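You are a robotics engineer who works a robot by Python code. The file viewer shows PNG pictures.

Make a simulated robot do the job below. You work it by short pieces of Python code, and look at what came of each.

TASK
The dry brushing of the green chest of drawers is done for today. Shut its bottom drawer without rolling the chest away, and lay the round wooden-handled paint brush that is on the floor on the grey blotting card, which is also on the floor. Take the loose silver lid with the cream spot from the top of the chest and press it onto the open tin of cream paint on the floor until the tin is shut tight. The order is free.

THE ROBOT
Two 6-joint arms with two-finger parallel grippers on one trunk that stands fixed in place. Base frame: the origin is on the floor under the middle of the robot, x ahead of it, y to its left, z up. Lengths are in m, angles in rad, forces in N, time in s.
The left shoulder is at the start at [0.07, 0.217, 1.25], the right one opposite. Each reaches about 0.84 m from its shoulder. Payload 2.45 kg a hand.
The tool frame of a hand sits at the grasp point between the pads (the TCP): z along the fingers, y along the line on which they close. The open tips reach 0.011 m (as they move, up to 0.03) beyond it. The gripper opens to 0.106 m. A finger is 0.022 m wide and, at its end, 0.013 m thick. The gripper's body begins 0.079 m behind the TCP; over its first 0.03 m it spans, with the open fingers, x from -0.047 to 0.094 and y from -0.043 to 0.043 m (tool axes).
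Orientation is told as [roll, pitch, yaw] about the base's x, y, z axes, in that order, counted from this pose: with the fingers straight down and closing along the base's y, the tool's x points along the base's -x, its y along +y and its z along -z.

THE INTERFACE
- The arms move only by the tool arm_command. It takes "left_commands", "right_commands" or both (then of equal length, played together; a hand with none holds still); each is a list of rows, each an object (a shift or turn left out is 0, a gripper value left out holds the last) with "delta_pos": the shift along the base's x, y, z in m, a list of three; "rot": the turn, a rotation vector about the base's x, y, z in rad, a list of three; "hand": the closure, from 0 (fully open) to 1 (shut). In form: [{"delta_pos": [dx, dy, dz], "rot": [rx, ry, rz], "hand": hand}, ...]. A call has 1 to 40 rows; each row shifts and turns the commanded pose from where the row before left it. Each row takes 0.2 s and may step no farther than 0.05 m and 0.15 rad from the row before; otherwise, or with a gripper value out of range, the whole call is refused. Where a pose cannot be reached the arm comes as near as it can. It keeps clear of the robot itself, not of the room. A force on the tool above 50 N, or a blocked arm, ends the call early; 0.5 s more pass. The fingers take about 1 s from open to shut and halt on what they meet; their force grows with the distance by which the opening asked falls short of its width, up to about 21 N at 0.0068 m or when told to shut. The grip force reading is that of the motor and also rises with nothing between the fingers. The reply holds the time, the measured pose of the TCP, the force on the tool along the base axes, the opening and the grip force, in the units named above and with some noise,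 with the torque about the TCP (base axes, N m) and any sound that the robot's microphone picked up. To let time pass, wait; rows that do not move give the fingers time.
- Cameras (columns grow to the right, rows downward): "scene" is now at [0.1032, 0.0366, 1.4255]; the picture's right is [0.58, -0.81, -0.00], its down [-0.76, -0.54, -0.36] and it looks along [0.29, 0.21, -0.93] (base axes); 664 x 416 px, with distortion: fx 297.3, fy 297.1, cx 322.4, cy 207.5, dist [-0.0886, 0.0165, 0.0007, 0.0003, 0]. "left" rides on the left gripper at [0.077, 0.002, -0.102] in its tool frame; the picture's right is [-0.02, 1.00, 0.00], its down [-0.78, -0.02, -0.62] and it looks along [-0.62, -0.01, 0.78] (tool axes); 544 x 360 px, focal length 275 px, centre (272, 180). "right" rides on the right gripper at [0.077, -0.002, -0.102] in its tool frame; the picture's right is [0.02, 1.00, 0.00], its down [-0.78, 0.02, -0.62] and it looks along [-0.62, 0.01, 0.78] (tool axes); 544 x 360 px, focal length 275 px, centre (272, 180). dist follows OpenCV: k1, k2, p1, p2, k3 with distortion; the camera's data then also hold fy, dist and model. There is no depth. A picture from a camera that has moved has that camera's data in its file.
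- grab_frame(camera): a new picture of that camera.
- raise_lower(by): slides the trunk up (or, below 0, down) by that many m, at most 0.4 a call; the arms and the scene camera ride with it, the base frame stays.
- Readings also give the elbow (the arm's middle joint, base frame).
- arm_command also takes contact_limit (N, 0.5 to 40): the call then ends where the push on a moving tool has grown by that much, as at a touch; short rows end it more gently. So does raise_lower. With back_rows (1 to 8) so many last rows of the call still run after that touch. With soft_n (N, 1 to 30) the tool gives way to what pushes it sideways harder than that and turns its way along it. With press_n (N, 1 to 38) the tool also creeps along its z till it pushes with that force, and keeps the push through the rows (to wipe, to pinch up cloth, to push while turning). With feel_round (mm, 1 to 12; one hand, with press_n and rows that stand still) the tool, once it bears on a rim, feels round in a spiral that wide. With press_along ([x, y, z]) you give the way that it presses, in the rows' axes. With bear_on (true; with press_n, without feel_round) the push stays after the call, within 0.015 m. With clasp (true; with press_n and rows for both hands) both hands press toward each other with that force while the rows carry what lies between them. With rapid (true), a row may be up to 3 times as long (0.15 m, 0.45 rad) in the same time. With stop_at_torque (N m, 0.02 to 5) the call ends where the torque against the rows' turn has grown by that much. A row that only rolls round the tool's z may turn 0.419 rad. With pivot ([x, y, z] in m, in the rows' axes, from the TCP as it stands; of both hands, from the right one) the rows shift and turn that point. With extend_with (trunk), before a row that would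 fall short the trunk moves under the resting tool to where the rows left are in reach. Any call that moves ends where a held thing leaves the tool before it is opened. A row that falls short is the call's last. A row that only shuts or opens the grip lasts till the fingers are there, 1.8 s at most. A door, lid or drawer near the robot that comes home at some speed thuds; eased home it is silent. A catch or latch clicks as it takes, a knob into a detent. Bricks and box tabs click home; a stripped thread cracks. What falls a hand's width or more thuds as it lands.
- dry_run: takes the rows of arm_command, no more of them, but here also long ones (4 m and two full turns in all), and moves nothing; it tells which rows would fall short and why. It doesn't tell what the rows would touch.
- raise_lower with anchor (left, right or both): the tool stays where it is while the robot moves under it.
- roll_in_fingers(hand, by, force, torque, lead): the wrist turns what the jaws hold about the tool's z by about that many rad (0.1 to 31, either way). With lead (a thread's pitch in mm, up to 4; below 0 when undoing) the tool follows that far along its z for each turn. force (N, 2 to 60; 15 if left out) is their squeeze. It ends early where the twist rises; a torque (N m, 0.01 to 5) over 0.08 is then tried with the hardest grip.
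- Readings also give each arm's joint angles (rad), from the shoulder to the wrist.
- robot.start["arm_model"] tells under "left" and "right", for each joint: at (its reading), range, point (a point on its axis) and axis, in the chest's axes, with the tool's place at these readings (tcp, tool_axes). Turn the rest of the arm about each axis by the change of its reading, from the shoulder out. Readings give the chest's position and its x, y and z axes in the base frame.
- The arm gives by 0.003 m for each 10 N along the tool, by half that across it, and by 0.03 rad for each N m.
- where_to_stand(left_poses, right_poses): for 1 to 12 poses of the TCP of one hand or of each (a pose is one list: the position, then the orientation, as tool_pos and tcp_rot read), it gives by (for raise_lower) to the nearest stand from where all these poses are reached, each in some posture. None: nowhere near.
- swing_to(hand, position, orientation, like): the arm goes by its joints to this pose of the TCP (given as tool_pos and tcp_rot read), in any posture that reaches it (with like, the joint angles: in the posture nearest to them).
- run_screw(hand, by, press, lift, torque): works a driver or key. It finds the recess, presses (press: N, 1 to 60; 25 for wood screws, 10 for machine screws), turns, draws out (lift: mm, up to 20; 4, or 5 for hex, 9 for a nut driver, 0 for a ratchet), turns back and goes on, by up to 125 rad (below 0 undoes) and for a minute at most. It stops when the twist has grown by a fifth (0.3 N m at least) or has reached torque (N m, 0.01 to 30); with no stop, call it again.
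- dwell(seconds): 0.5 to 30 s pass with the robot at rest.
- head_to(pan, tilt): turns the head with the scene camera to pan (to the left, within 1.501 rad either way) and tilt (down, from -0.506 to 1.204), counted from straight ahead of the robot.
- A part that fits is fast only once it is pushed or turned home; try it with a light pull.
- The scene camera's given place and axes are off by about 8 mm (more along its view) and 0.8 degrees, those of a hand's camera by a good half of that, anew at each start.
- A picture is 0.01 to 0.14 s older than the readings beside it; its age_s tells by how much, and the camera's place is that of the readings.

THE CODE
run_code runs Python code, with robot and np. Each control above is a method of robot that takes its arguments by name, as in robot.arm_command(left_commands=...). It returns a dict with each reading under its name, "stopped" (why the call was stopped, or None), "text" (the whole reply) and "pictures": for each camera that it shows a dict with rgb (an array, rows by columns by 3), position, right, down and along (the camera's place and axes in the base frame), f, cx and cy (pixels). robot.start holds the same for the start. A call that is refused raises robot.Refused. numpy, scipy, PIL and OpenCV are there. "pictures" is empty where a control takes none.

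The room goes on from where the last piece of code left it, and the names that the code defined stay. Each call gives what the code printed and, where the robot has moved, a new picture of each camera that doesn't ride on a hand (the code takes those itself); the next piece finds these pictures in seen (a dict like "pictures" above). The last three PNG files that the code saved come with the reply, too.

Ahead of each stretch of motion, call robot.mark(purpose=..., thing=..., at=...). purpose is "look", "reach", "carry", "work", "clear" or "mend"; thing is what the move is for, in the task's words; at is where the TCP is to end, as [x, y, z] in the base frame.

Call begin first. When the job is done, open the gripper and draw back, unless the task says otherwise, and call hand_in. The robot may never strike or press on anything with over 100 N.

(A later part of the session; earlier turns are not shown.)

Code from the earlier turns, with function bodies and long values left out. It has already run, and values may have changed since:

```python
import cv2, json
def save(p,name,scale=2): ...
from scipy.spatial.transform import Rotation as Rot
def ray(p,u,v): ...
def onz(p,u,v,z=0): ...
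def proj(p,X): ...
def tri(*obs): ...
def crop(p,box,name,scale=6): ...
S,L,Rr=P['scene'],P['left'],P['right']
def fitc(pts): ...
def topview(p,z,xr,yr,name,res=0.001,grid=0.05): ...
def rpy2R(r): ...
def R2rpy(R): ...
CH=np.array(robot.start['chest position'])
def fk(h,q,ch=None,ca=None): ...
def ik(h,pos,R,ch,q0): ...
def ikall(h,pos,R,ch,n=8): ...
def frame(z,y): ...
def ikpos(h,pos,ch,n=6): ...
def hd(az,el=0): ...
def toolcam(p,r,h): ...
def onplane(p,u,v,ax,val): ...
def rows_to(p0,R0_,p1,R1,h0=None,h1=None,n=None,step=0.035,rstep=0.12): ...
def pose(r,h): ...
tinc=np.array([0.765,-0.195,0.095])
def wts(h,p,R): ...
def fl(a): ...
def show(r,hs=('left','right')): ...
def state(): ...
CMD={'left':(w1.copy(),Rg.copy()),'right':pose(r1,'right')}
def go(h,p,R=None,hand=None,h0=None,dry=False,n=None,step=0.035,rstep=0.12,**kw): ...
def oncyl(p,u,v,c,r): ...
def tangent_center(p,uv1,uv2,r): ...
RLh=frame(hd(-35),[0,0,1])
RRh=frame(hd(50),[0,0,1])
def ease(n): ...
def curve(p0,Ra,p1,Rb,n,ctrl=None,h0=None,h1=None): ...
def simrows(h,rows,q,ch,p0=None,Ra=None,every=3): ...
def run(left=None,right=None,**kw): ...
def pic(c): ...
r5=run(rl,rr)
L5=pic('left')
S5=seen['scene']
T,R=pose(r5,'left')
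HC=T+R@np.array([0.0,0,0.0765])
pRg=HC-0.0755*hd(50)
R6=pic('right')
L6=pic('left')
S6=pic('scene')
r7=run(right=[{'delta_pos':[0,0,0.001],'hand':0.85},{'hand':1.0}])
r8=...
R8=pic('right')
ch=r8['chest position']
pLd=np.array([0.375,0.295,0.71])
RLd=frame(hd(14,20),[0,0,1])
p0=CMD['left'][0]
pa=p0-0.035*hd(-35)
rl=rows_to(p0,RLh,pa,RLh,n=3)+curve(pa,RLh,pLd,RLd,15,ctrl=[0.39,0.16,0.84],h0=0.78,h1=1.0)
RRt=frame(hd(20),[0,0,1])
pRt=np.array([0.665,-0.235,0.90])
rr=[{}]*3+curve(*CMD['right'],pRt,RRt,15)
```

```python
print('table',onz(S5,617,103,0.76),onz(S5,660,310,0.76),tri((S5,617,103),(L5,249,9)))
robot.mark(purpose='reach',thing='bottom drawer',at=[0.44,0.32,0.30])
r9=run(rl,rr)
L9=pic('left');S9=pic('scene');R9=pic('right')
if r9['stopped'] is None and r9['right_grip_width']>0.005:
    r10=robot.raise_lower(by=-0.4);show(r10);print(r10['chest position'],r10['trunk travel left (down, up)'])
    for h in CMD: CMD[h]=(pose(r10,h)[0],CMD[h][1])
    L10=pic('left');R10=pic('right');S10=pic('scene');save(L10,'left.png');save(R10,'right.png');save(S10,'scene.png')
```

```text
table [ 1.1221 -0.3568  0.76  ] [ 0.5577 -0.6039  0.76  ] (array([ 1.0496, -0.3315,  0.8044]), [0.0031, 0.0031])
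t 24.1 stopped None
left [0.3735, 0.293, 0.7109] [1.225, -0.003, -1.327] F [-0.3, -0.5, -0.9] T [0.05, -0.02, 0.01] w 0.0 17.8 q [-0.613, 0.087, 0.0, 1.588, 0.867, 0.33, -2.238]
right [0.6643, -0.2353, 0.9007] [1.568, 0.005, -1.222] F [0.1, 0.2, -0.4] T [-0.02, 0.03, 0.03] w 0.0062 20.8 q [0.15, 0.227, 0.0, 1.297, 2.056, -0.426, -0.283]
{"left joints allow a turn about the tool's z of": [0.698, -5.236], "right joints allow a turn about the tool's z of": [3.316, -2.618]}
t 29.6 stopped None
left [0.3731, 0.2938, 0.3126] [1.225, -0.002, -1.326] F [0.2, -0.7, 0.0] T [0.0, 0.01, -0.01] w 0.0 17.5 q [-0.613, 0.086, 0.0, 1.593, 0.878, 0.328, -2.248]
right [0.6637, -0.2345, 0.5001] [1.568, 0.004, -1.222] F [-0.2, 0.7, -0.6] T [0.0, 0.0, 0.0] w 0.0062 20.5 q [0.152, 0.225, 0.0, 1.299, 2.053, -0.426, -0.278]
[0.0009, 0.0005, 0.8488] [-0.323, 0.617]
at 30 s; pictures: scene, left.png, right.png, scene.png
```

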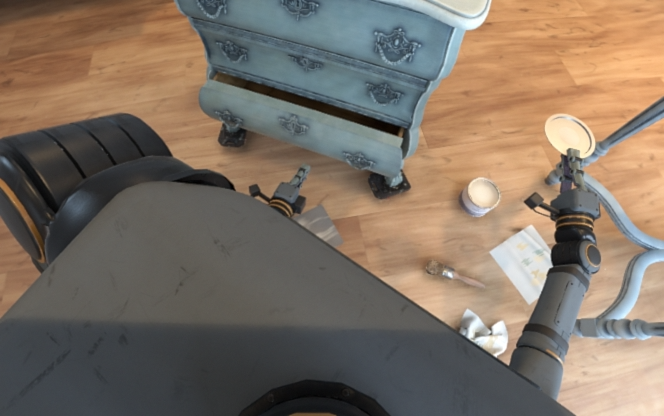

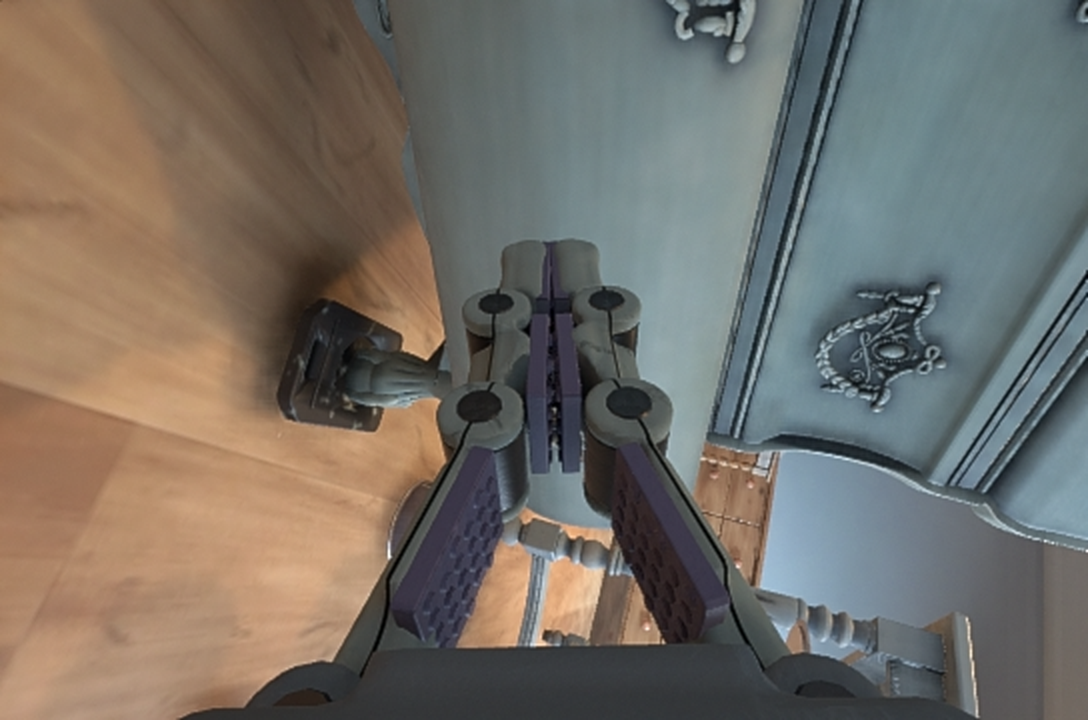

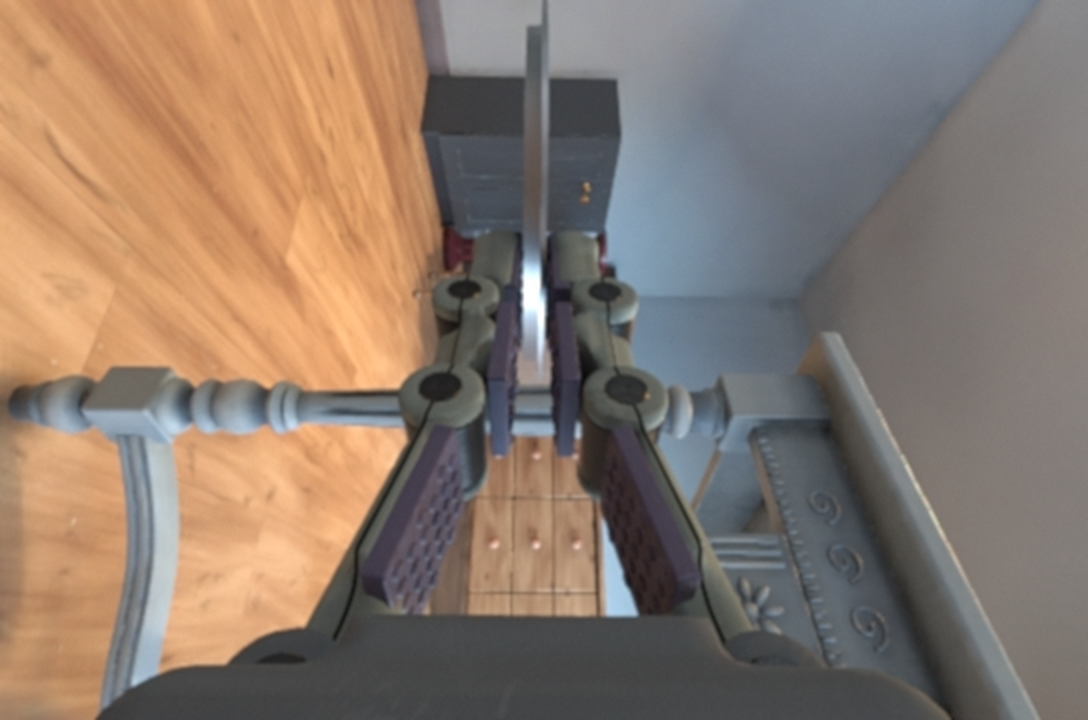

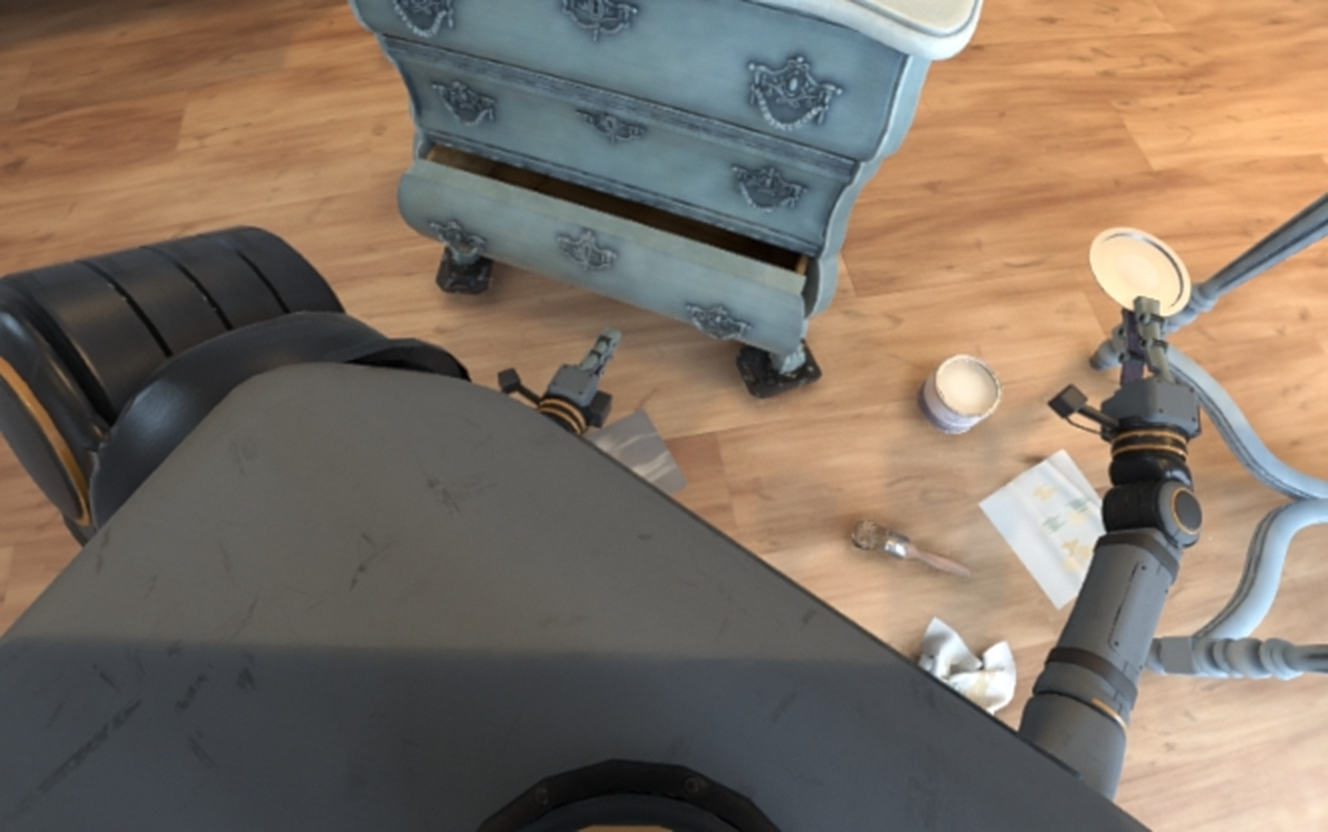

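```python
crop(S10,(190,40,430,260),'a.png',5)
topview(S10,0.0,(0.2,0.9),(-0.7,0.45),'b.png',0.001,0.1)
print('esc',tri((S10,293.3,124),(L,269.5,12),(S,302.3,183)))
print('esc right knob',tri((S10,307,126.5),(L,252.5,20.5),(L10,368,26)))
print('mid handle',tri((S10,384,91),(L10,446,176)))
print('front top right',tri((S10,401.5,147),(L,150,63)))
print('back top right',tri((S10,403,138.5),(L,157.5,76.5)))
print('rail right',tri((S10,409,128),(L,161,93),(L10,354,218)))
for z in [0.36]:
    for uv in [(207.5,86),(401.5,147),(209,79),(403,138.5),(213,71),(409,128)]: print(uv,onz(S10,*uv,z))
save(L9,'c.png')
```

```text
esc (array([0.4692, 0.3968, 0.3567]), [0.0051, 0.0036, 0.0081])
esc right knob (array([0.4858, 0.3613, 0.3387]), [0.0045, 0.0048, 0.0031])
mid handle (array([0.6238, 0.2193, 0.4524]), [0.0001, 0.0001])
front top right (array([0.5614, 0.1129, 0.3715]), [0.0008, 0.0008])
back top right (array([0.5919, 0.1219, 0.3678]), [0.0015, 0.0015])
rail right (array([0.6356, 0.1229, 0.3618]), [0.0041, 0.0066, 0.0034])
(207.5, 86) [0.4277 0.6851 0.36  ]
(401.5, 147) [0.5703 0.1138 0.36  ]
(209, 79) [0.4502 0.7011 0.36  ]
(403, 138.5) [0.5961 0.1237 0.36  ]
(213, 71) [0.4806 0.7139 0.36  ]
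(409, 128) [0.6359 0.1271 0.36  ]
at 30 s; pictures: a.png, b.png, c.png
```

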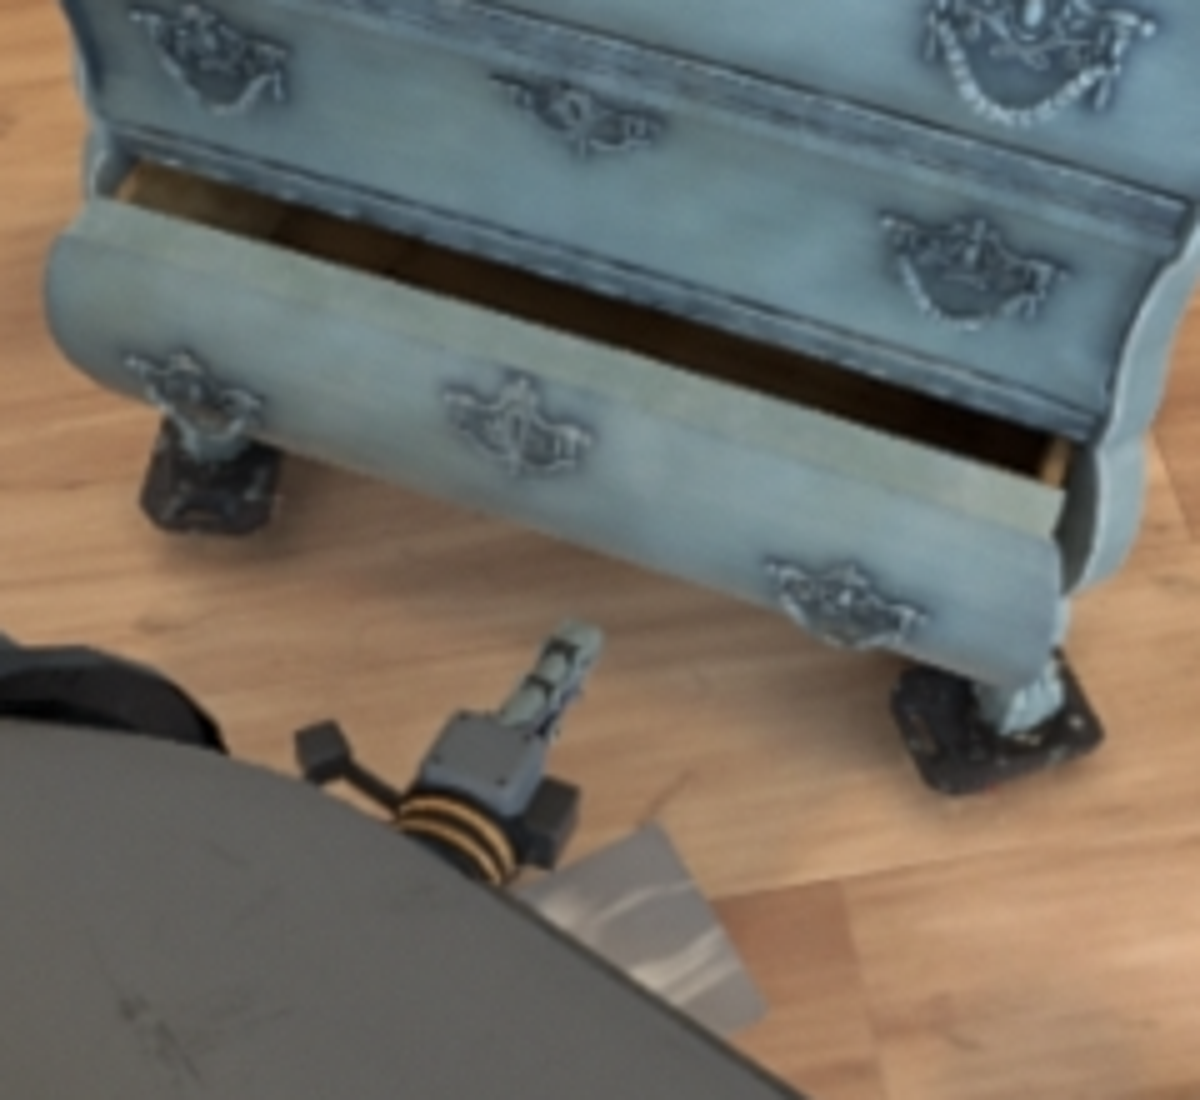

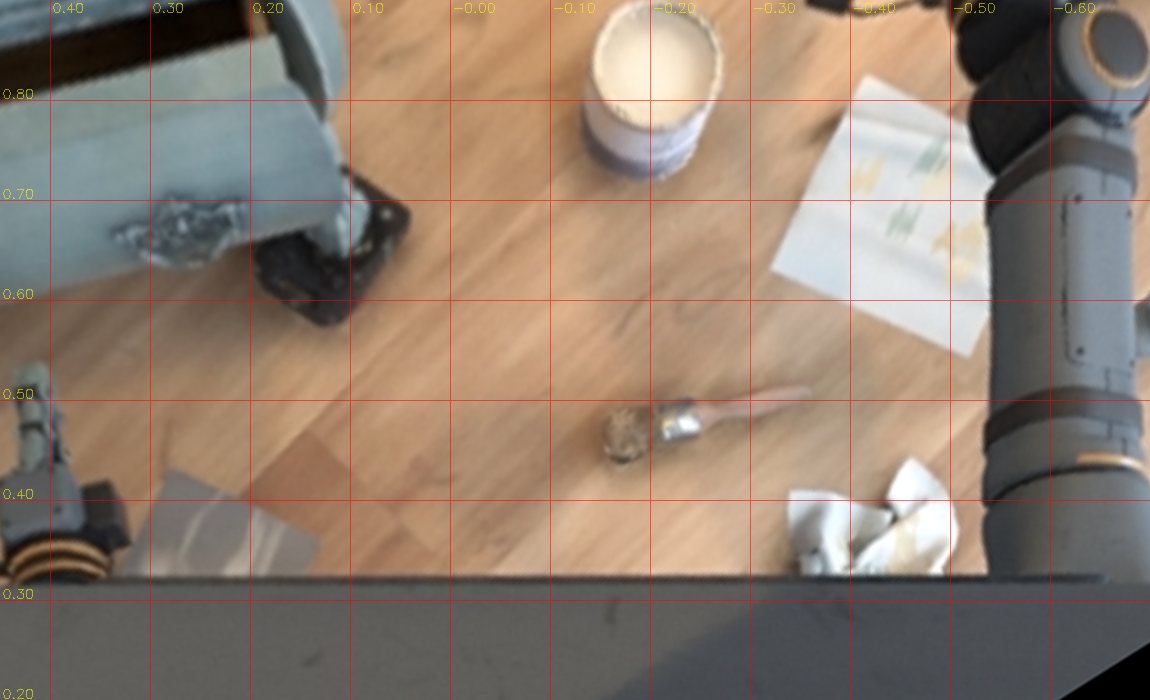

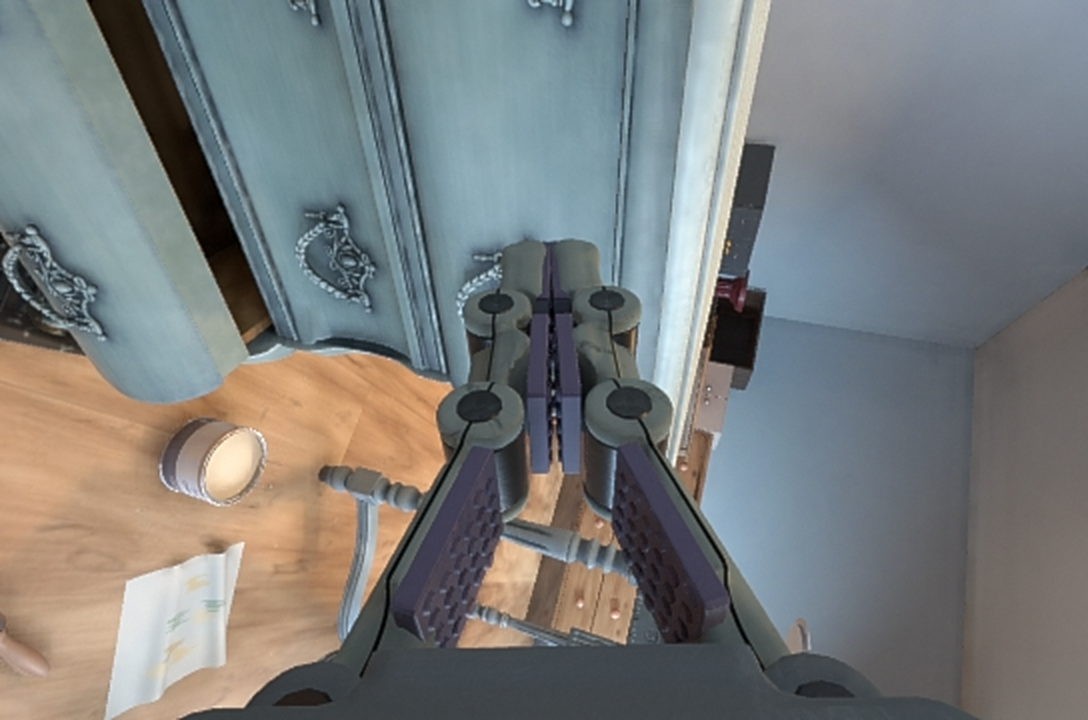

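```python
dD=hd(14.3)
pp=np.array([0.412,0.356,0.288])
rows=curve(*CMD['left'],pp,RLd,5,ctrl=[0.385,0.34,0.295])
print(robot.dry_run(left_commands=rows+rows_to(pp,RLd,pp+0.12*dD,RLd))['text'])
robot.mark(purpose='reach',thing='bottom drawer',at=fl(pp+0.028*dD))
r=run(left=rows)
L11=pic('left');S11=pic('scene')
robot.mark(purpose='work',thing='bottom drawer',at=fl(pp+0.098*dD))
r12=run(left=rows_to(pp,RLd,pp+0.042*dD,RLd,n=8),contact_limit=3.0)
print((np.array(r12['left_tool_pos'])-pp)@dD)
L12=pic('left');S12=pic('scene');save(L12,'left.png');crop(S12,(190,40,430,260),'a.png',5)
```

```text
every row is in reach
t 31.3 stopped None
left [0.4127, 0.3565, 0.2869] [1.225, -0.002, -1.326] F [0.1, 0.7, -0.4] T [0.03, -0.01, -0.01] w 0.0 17.9 q [-0.442, 0.232, 0.0, 1.37, 0.826, 0.333, -2.042]
{"left joints allow a turn about the tool's z of": [0.873, -5.061]}
t 33.7 stopped stopped in row 8 (left hand): the force on the tool changed by as much as was asked; the commanded pose now lies on the row's line, as far along as the tool got
left [0.4466, 0.3658, 0.2859] [1.224, -0.002, -1.326] F [0.3, 0.0, 0.0] T [-0.01, -0.01, -0.04] w 0.0 17.5 q [-0.34, 0.243, 0.0, 1.297, 0.834, 0.298, -2.047]
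{"left joints allow a turn about the tool's z of": [0.873, -5.061], 'stopped in row 8 (left hand)': "the force on the tool changed by as much as was asked; the commanded pose now lies on the row's line, as far along as the tool got"}
0.035948534631360586
at 34 s; pictures: scene, left.png, a.png
```

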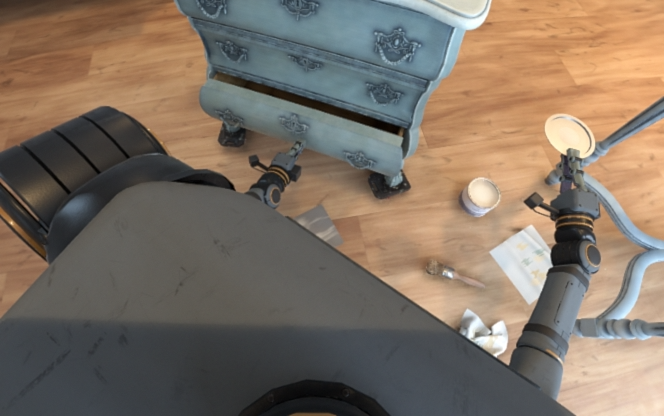

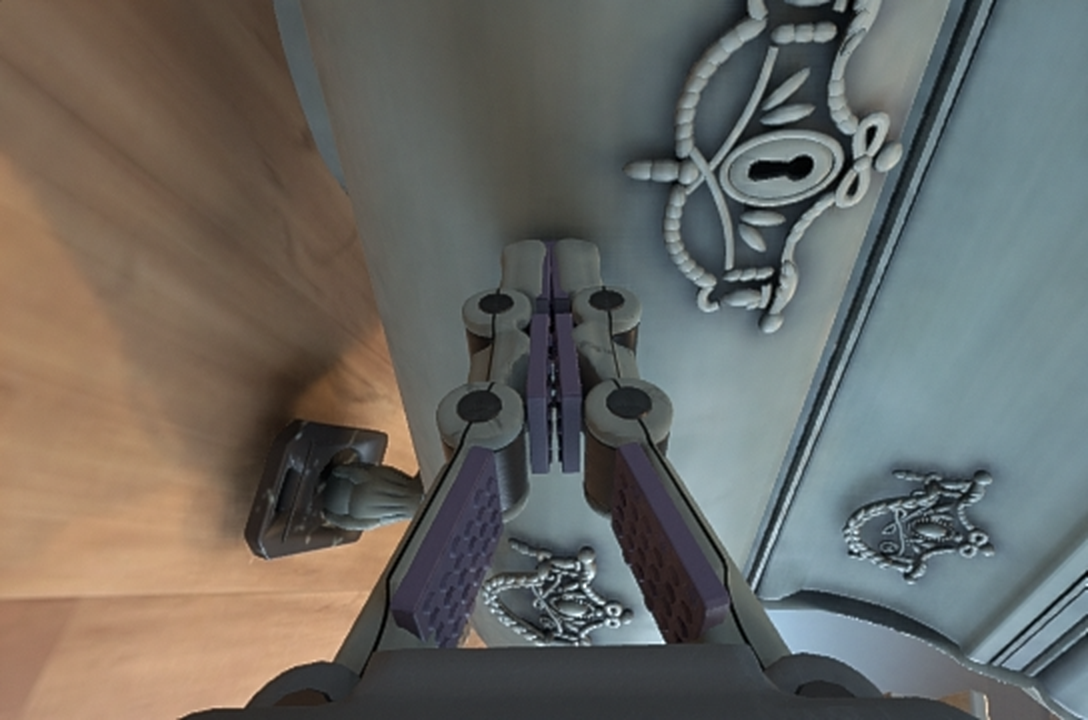

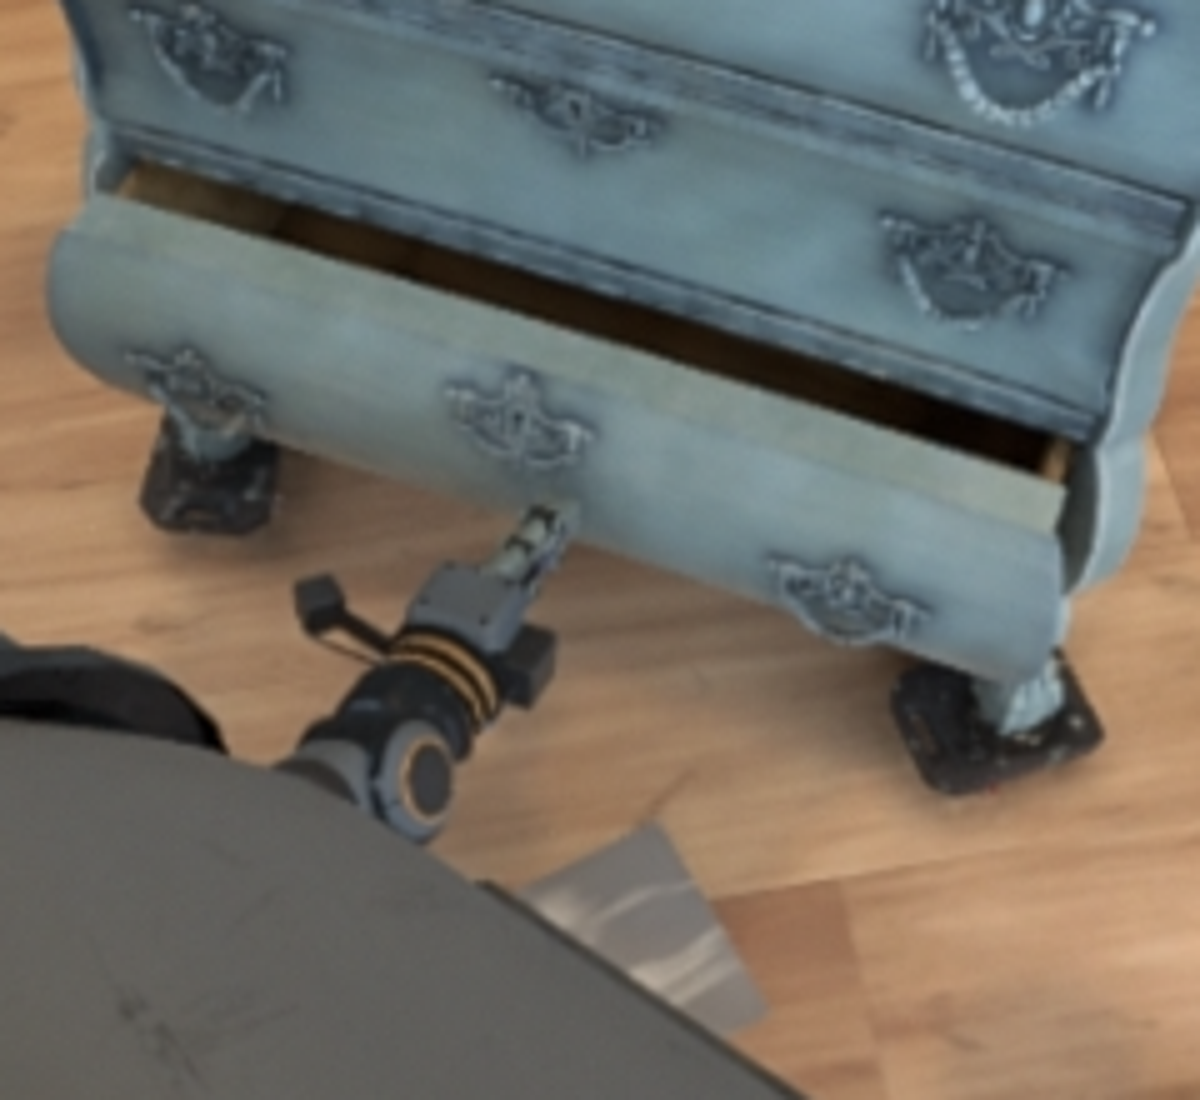

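```python
def shift(A,B,box):
    x0,y0,x1,y1=box
    a=cv2.cvtColor(A['rgb'],cv2.COLOR_RGB2GRAY).astype(np.float32);b=cv2.cvtColor(B['rgb'],cv2.COLOR_RGB2GRAY).astype(np.float32)
    m=25;X0,Y0=max(0,x0-m),max(0,y0-m)
    up=lambda i:cv2.resize(i,None,fx=8,fy=8,interpolation=cv2.INTER_CUBIC)
    res=cv2.matchTemplate(up(b[Y0:y1+m,X0:x1+m]),up(a[y0:y1,x0:x1]),cv2.TM_CCOEFF_NORMED);_,s,_,l=cv2.minMaxLoc(res)
    return l[0]/8+X0-x0,l[1]/8+Y0-y0,round(s,2)
p=CMD['left'][0];CMD['left']=(p,RLd)
r13=run(left=rows_to(p,RLd,p+0.025*dD,RLd,n=5),contact_limit=14.0)
print((np.array(r13['left_tool_pos'])-pp)@dD)
S13=pic('scene');crop(S13,(190,40,430,260),'a.png',5)
for b in [(372,25,425,68),(212,38,252,65),(366,170,412,200),(340,148,378,170)]: print(shift(S10,S13,b))
```

```text
t 35.2 stopped None
left [0.4693, 0.37, 0.2869] [1.224, -0.002, -1.326] F [-5.7, 0.6, 2.1] T [-0.04, -0.07, 0.03] w 0.0 17.5 q [-0.274, 0.244, 0.0, 1.243, 0.827, 0.278, -2.04]
{"left joints allow a turn about the tool's z of": [0.873, -5.061]}
0.05898258758773204
(0.125, 0.0, 0.98)
(0.0, 0.0, 0.97)
(0.125, -0.25, 0.92)
(2.625, -6.25, 0.92)
at 35 s; pictures: scene, a.png
```

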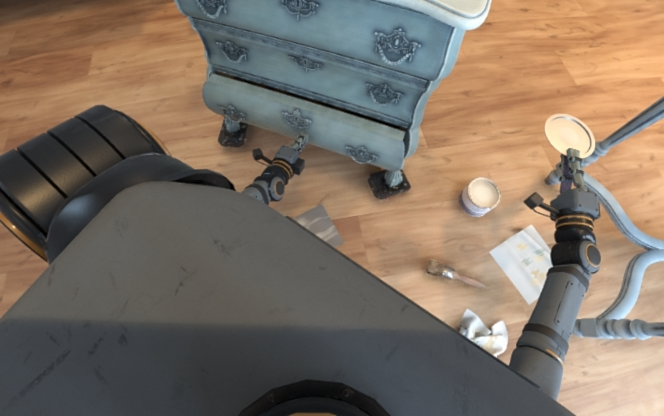

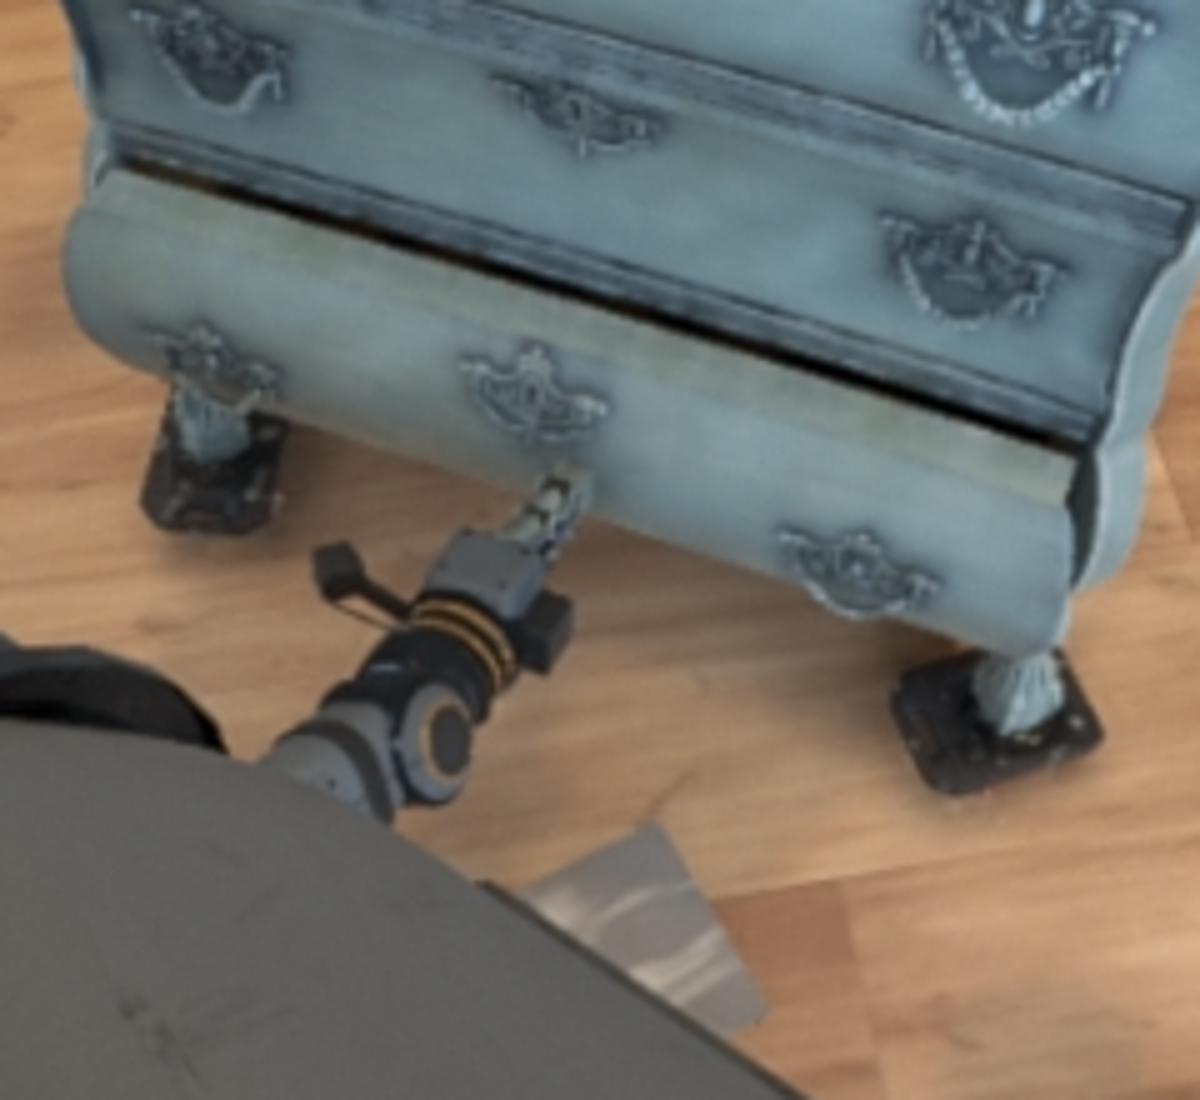

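```python
p=CMD['left'][0]
r14=run(left=rows_to(p,RLd,p+0.030*dD,RLd,n=7)+rows_to(p,RLd,p+0.016*dD,RLd,n=8),contact_limit=6.0)
print((np.array(r14['left_tool_pos'])-pp)@dD)
S14=pic('scene');crop(S14,(190,40,430,260),'a.png',5);L14=pic('left');save(L14,'left.png')
for b in [(372,25,425,68),(212,38,252,65),(366,170,412,200),(340,148,378,170)]: print(shift(S10,S14,b))
```

```text
t 38.7 stopped None
left [0.5142, 0.3824, 0.2848] [1.224, -0.002, -1.327] F [-5.0, -1.4, 2.3] T [0.04, -0.06, 0.0] w 0.0 17.2 q [-0.122, 0.25, 0.0, 1.1, 0.724, 0.25, -1.948]
heard thud
{"left joints allow a turn about the tool's z of": [1.047, -4.887], 'heard': 'thud'}
0.1055541816856625
(0.0, -0.125, 0.98)
(0.0, -0.125, 0.96)
(0.125, -0.125, 0.92)
(7.375, -19.0, 0.91)
at 39 s; pictures: scene, a.png, left.png
```

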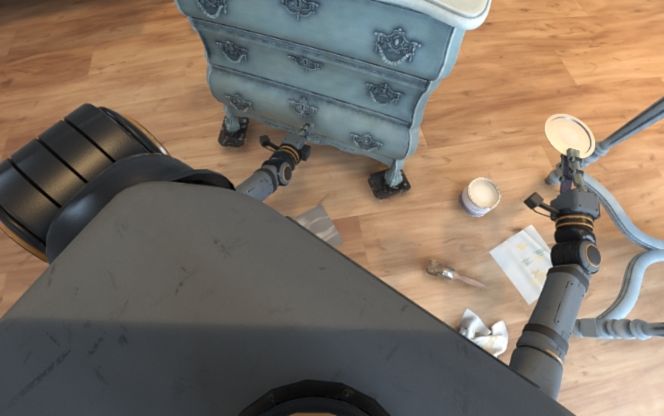

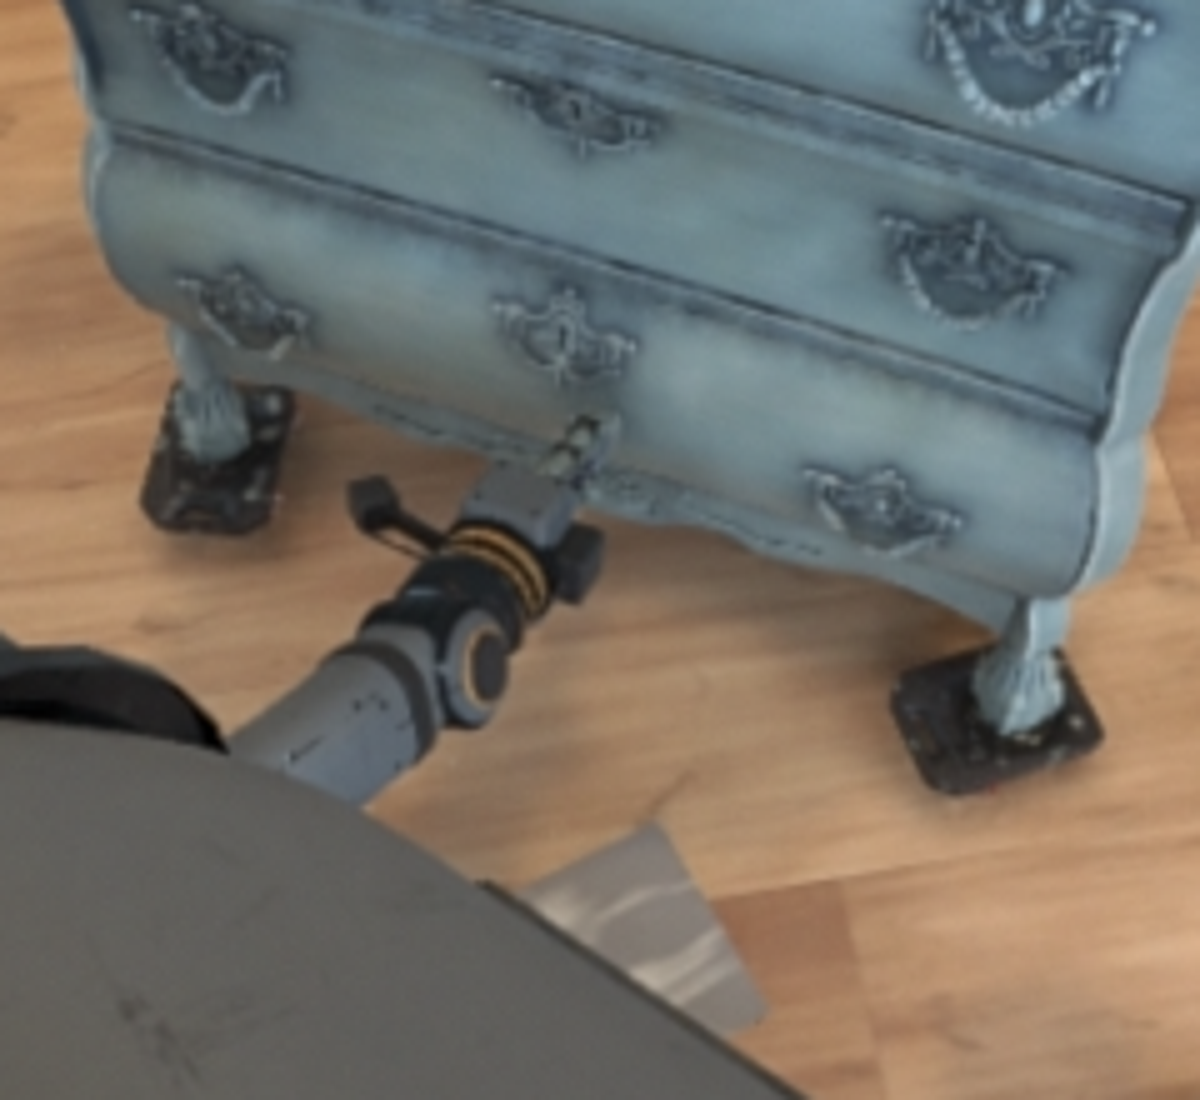

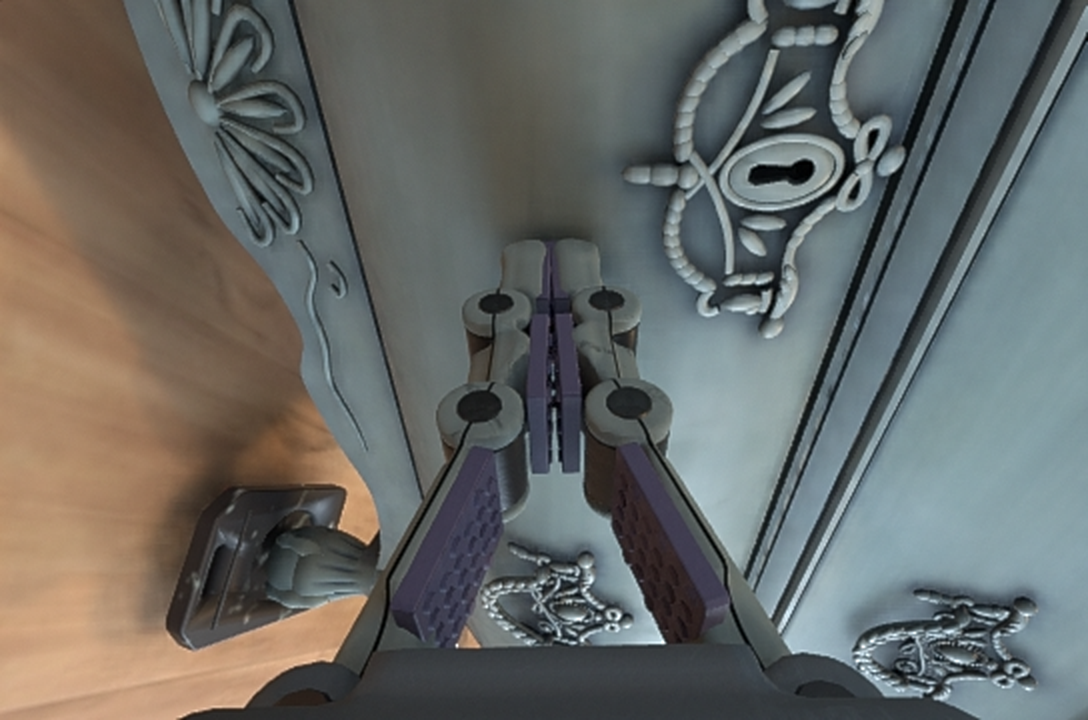

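```python
p=CMD['left'][0]
r15=run(left=rows_to(p,RLd,p+0.005*dD,RLd,n=5),contact_limit=5.0)
print((np.array(r15['left_tool_pos'])-pp)@dD)
S15=pic('scene');crop(S15,(190,40,430,260),'a.png',5);L15=pic('left')
for b in [(372,25,425,68),(212,38,252,65),(366,170,412,200),(340,148,378,170)]: print(shift(S10,S15,b))
print(shift(L14,L15,(425,290,520,335)),shift(L14,L15,(355,60,430,110)),shift(L14,L15,(85,30,160,120)))
```

```text
t 40.3 stopped stopped in row 5 (left hand): the force on the tool changed by as much as was asked; the commanded pose now lies on the row's line, as far along as the tool got
left [0.5144, 0.3825, 0.2849] [1.225, -0.002, -1.327] F [-1.6, -0.1, 1.4] T [-0.02, 0.02, 0.0] w 0.0 17.5 q [-0.122, 0.25, 0.0, 1.1, 0.728, 0.251, -1.95]
{"left joints allow a turn about the tool's z of": [1.047, -4.887], 'stopped in row 5 (left hand)': "the force on the tool changed by as much as was asked; the commanded pose now lies on the row's line, as far along as the tool got"}
0.10577268473321612
(0.0, -0.125, 0.98)
(-0.125, -0.125, 0.96)
(0.125, -0.125, 0.92)
(7.375, -19.125, 0.9)
(0.0, 0.25, 0.95) (-0.125, 0.0, 1.0) (-0.375, 0.125, 0.98)
at 40 s; pictures: scene, a.png
```

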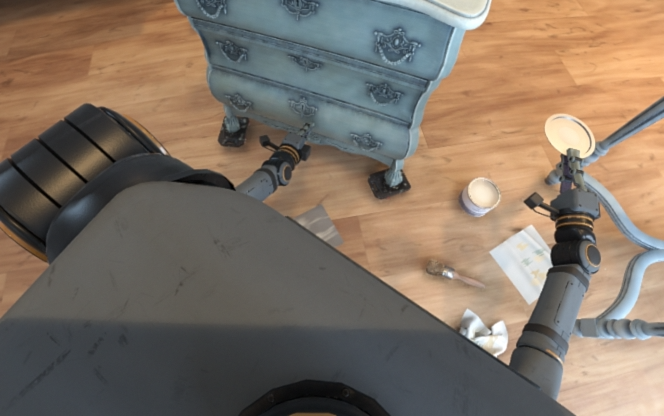

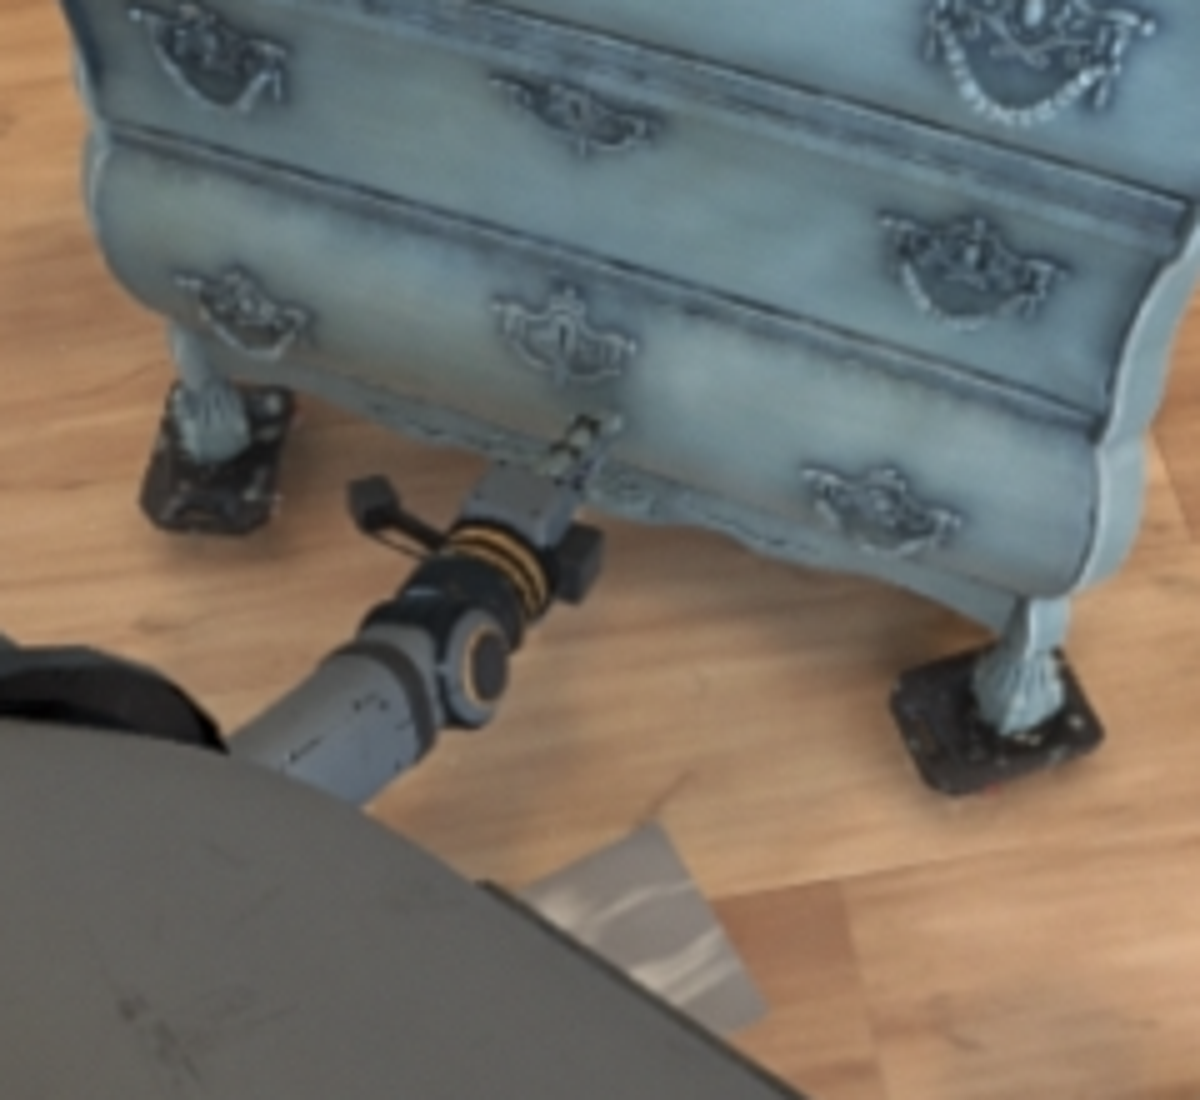

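```python
b0=onz(S10,427,266.5,0.02);b1=onz(S10,485,287,0.01);print(b0,b1,tri((S10,485,287),(L9,24,335),(L,35,15)))
ax=(b1-b0);ax[2]=0;ax/=np.linalg.norm(ax);print(ax)
side=np.cross([0,0,1],ax)
fer=onz(S10,448,273,0.02);print('ferrule',fer)
for dz in [-0.6,-0.66,-0.72]:
  ch=CH+[0,0,dz]
  for el in [20,30,40]:
    for roll in [0,20]:
      z=ax*np.cos(np.radians(el))+np.array([0,0,-1])*np.sin(np.radians(el))
      R=Rot.from_rotvec(ax*np.radians(roll)).as_matrix()@frame(z,-side)
      print('L',dz,el,roll,round(ikall('left',fer-0.015*R[:,2],R,ch,5)[1],3),end=' | ')
  print()
  for p in [[0.35,0.2,0.03],[0.36,0.15,0.03],[0.33,0.12,0.03]]:
      e,q=ikpos('right',np.array(p),ch,4);print('R',p,round(e,3),q.round(2),fk('right',q)[1][:,2].round(2))
for p in [[0.3,0.25,0.04],[0.35,0.23,0.04],[0.25,0.27,0.04]]:
    print(p,[wts('left',p,rpy2R([0,0,yaw])) for yaw in (-0.43,1.14)])
print([wts('right',[0.49,-0.29,0.04],rpy2R([0,0,yaw])) for yaw in (-1.35,1.8)])
```

```text
[ 0.4479 -0.1549  0.02  ] [ 0.5047 -0.3581  0.01  ] (array([ 0.4972, -0.3488,  0.0386]), [0.0038, 0.004, 0.0031])
[ 0.2692 -0.9631  0.    ]
ferrule [ 0.4699 -0.2256  0.02  ]
L -0.6 20 0 0.054 | L -0.6 20 20 0.049 | L -0.6 30 0 0.039 | L -0.6 30 20 0.034 | L -0.6 40 0 0.036 | L -0.6 40 20 0.038 | 
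R [0.35, 0.2, 0.03] 0.0 [ 0.44 -0.39  0.    0.15 -2.16  0.78 -0.35] [-0.04  0.83 -0.56]
R [0.36, 0.15, 0.03] 0.0 [-0.12 -0.4   0.    0.69 -1.19  0.58 -2.77] [ 0.65  0.67 -0.36]
R [0.33, 0.12, 0.03] 0.0 [-0.06 -0.27  0.    0.85  1.16 -0.95 -2.99] [ 0.19  0.89 -0.42]
L -0.66 20 0 0.015 | L -0.66 20 20 0.009 | L -0.66 30 0 0.006 | L -0.66 30 20 0.018 | L -0.66 40 0 0.027 | L -0.66 40 20 0.043 | 
R [0.35, 0.2, 0.03] 0.0 [-0.01 -0.39  0.    0.75 -1.79  0.95 -3.  ] [ 0.27  0.94 -0.21]
R [0.36, 0.15, 0.03] 0.0 [ 0.13 -0.4   0.    0.96  0.53 -1.32 -2.41] [-0.2   0.77 -0.61]
R [0.33, 0.12, 0.03] 0.0 [-0.35 -0.39  0.    1.32  1.   -0.93 -1.72] [ 0.35  0.84 -0.42]
L -0.72 20 0 0.012 | L -0.72 20 20 0.022 | L -0.72 30 0 0.033 | L -0.72 30 20 0.047 | L -0.72 40 0 0.051 | L -0.72 40 20 0.072 | 
R [0.35, 0.2, 0.03] 0.0 [ 0.01 -0.4   0.    0.92  1.19 -1.23 -3.  ] [ 0.05  0.99 -0.11]
R [0.36, 0.15, 0.03] 0.006 [-0.29 -0.4   0.    1.13 -1.52  0.96  0.32] [ 0.55  0.84 -0.03]
R [0.33, 0.12, 0.03] 0.0 [ 0.21 -0.22  0.    0.3   1.82 -1.55 -2.26] [0.18 0.93 0.31]
[0.3, 0.25, 0.04] ['by: -0.2', 'by: -0.2']
[0.35, 0.23, 0.04] ['by: -0.1', 'by: -0.1']
[0.25, 0.27, 0.04] ['by: -0.2', 'by: None']
['by: -0.3', 'by: -0.3']
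at 40 s; pictures: scene
```

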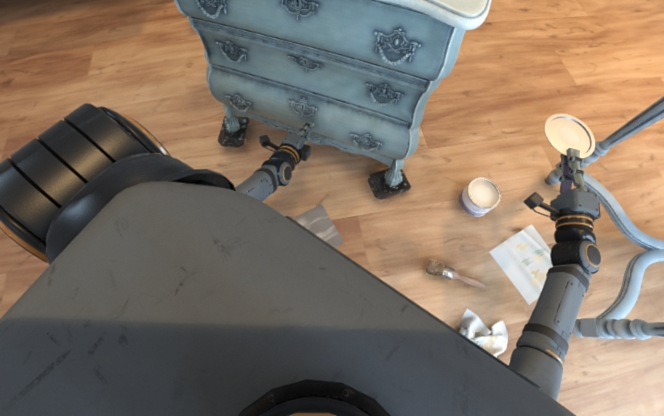

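```python
ch15=np.array(r15['chest position']);LOW=ch15+[0,0,-0.32]
def Rdef(az,el): return frame(hd(az,el),hd(az+90))
rp=[float(v) for v in list(tinc-0.085*hd(20,8))+list(R2rpy(frame(hd(20,8),[0,0,1])))]
for p,az,el in [([0.40,0.36,0.27],-25,60),([0.42,0.30,0.25],-35,55),([0.44,0.25,0.22],-45,50),([0.45,0.2,0.22],-50,45),([0.42,0.30,0.18],-35,55)]:
    R=Rdef(az,el)
    qa,e=ik('left',np.array(p),R,ch15,[0,0.3,0,1.3,0.5,-0.8,0]);qb,e2=ik('left',np.array(p),R,LOW,qa)
    print(p,az,el,qa.round(2),round(e,3),qb.round(2),round(e2,3),fk('left',qb,LOW)[2][3],robot.where_to_stand(left_poses=[fl(list(p)+list(R2rpy(R)))],right_poses=[rp])['text'])
crop(S10,(450,165,510,225),'a.png',14);crop(L9,(70,200,145,262),'b.png',14)
```

```text
[0.4, 0.36, 0.27] -25 60 [-0.33  0.57  0.    1.5   0.94 -0.74 -0.68] 0.0 [-0.19  1.57  0.    2.14  1.4  -1.11  0.16] 0.062 [0.0961 0.5133 0.5235] by: None
[0.42, 0.3, 0.25] -35 55 [-0.23  0.42  0.    1.39  1.   -0.76 -1.02] 0.0 [-0.32  1.57  0.    2.2   1.36 -0.81  0.05] 0.036 [0.0951 0.5133 0.5198] by: None
[0.44, 0.25, 0.22] -45 50 [-0.08  0.29  0.    1.14  1.14 -0.79 -1.42] 0.0 [-0.43  1.45  0.    2.19  1.38 -0.61 -0.24] 0.0 [0.0791 0.5112 0.4844] by: -0.3
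[0.45, 0.2, 0.22] -50 45 [-0.03  0.21  0.    1.07  1.2  -0.81 -1.59] 0.0 [-0.21  0.84  0.    2.18  1.17 -1.06 -0.48] 0.0 [0.0536 0.4364 0.3278] by: -0.3
[0.42, 0.3, 0.18] -35 55 [-0.07  0.32  0.    1.    1.14 -0.66 -1.36] 0.0 [-0.58  1.57  0.    2.14  1.18 -0.51  0.08] 0.013 [0.0917 0.5133 0.513 ] by: None
at 40 s; pictures: scene, a.png, b.png
```

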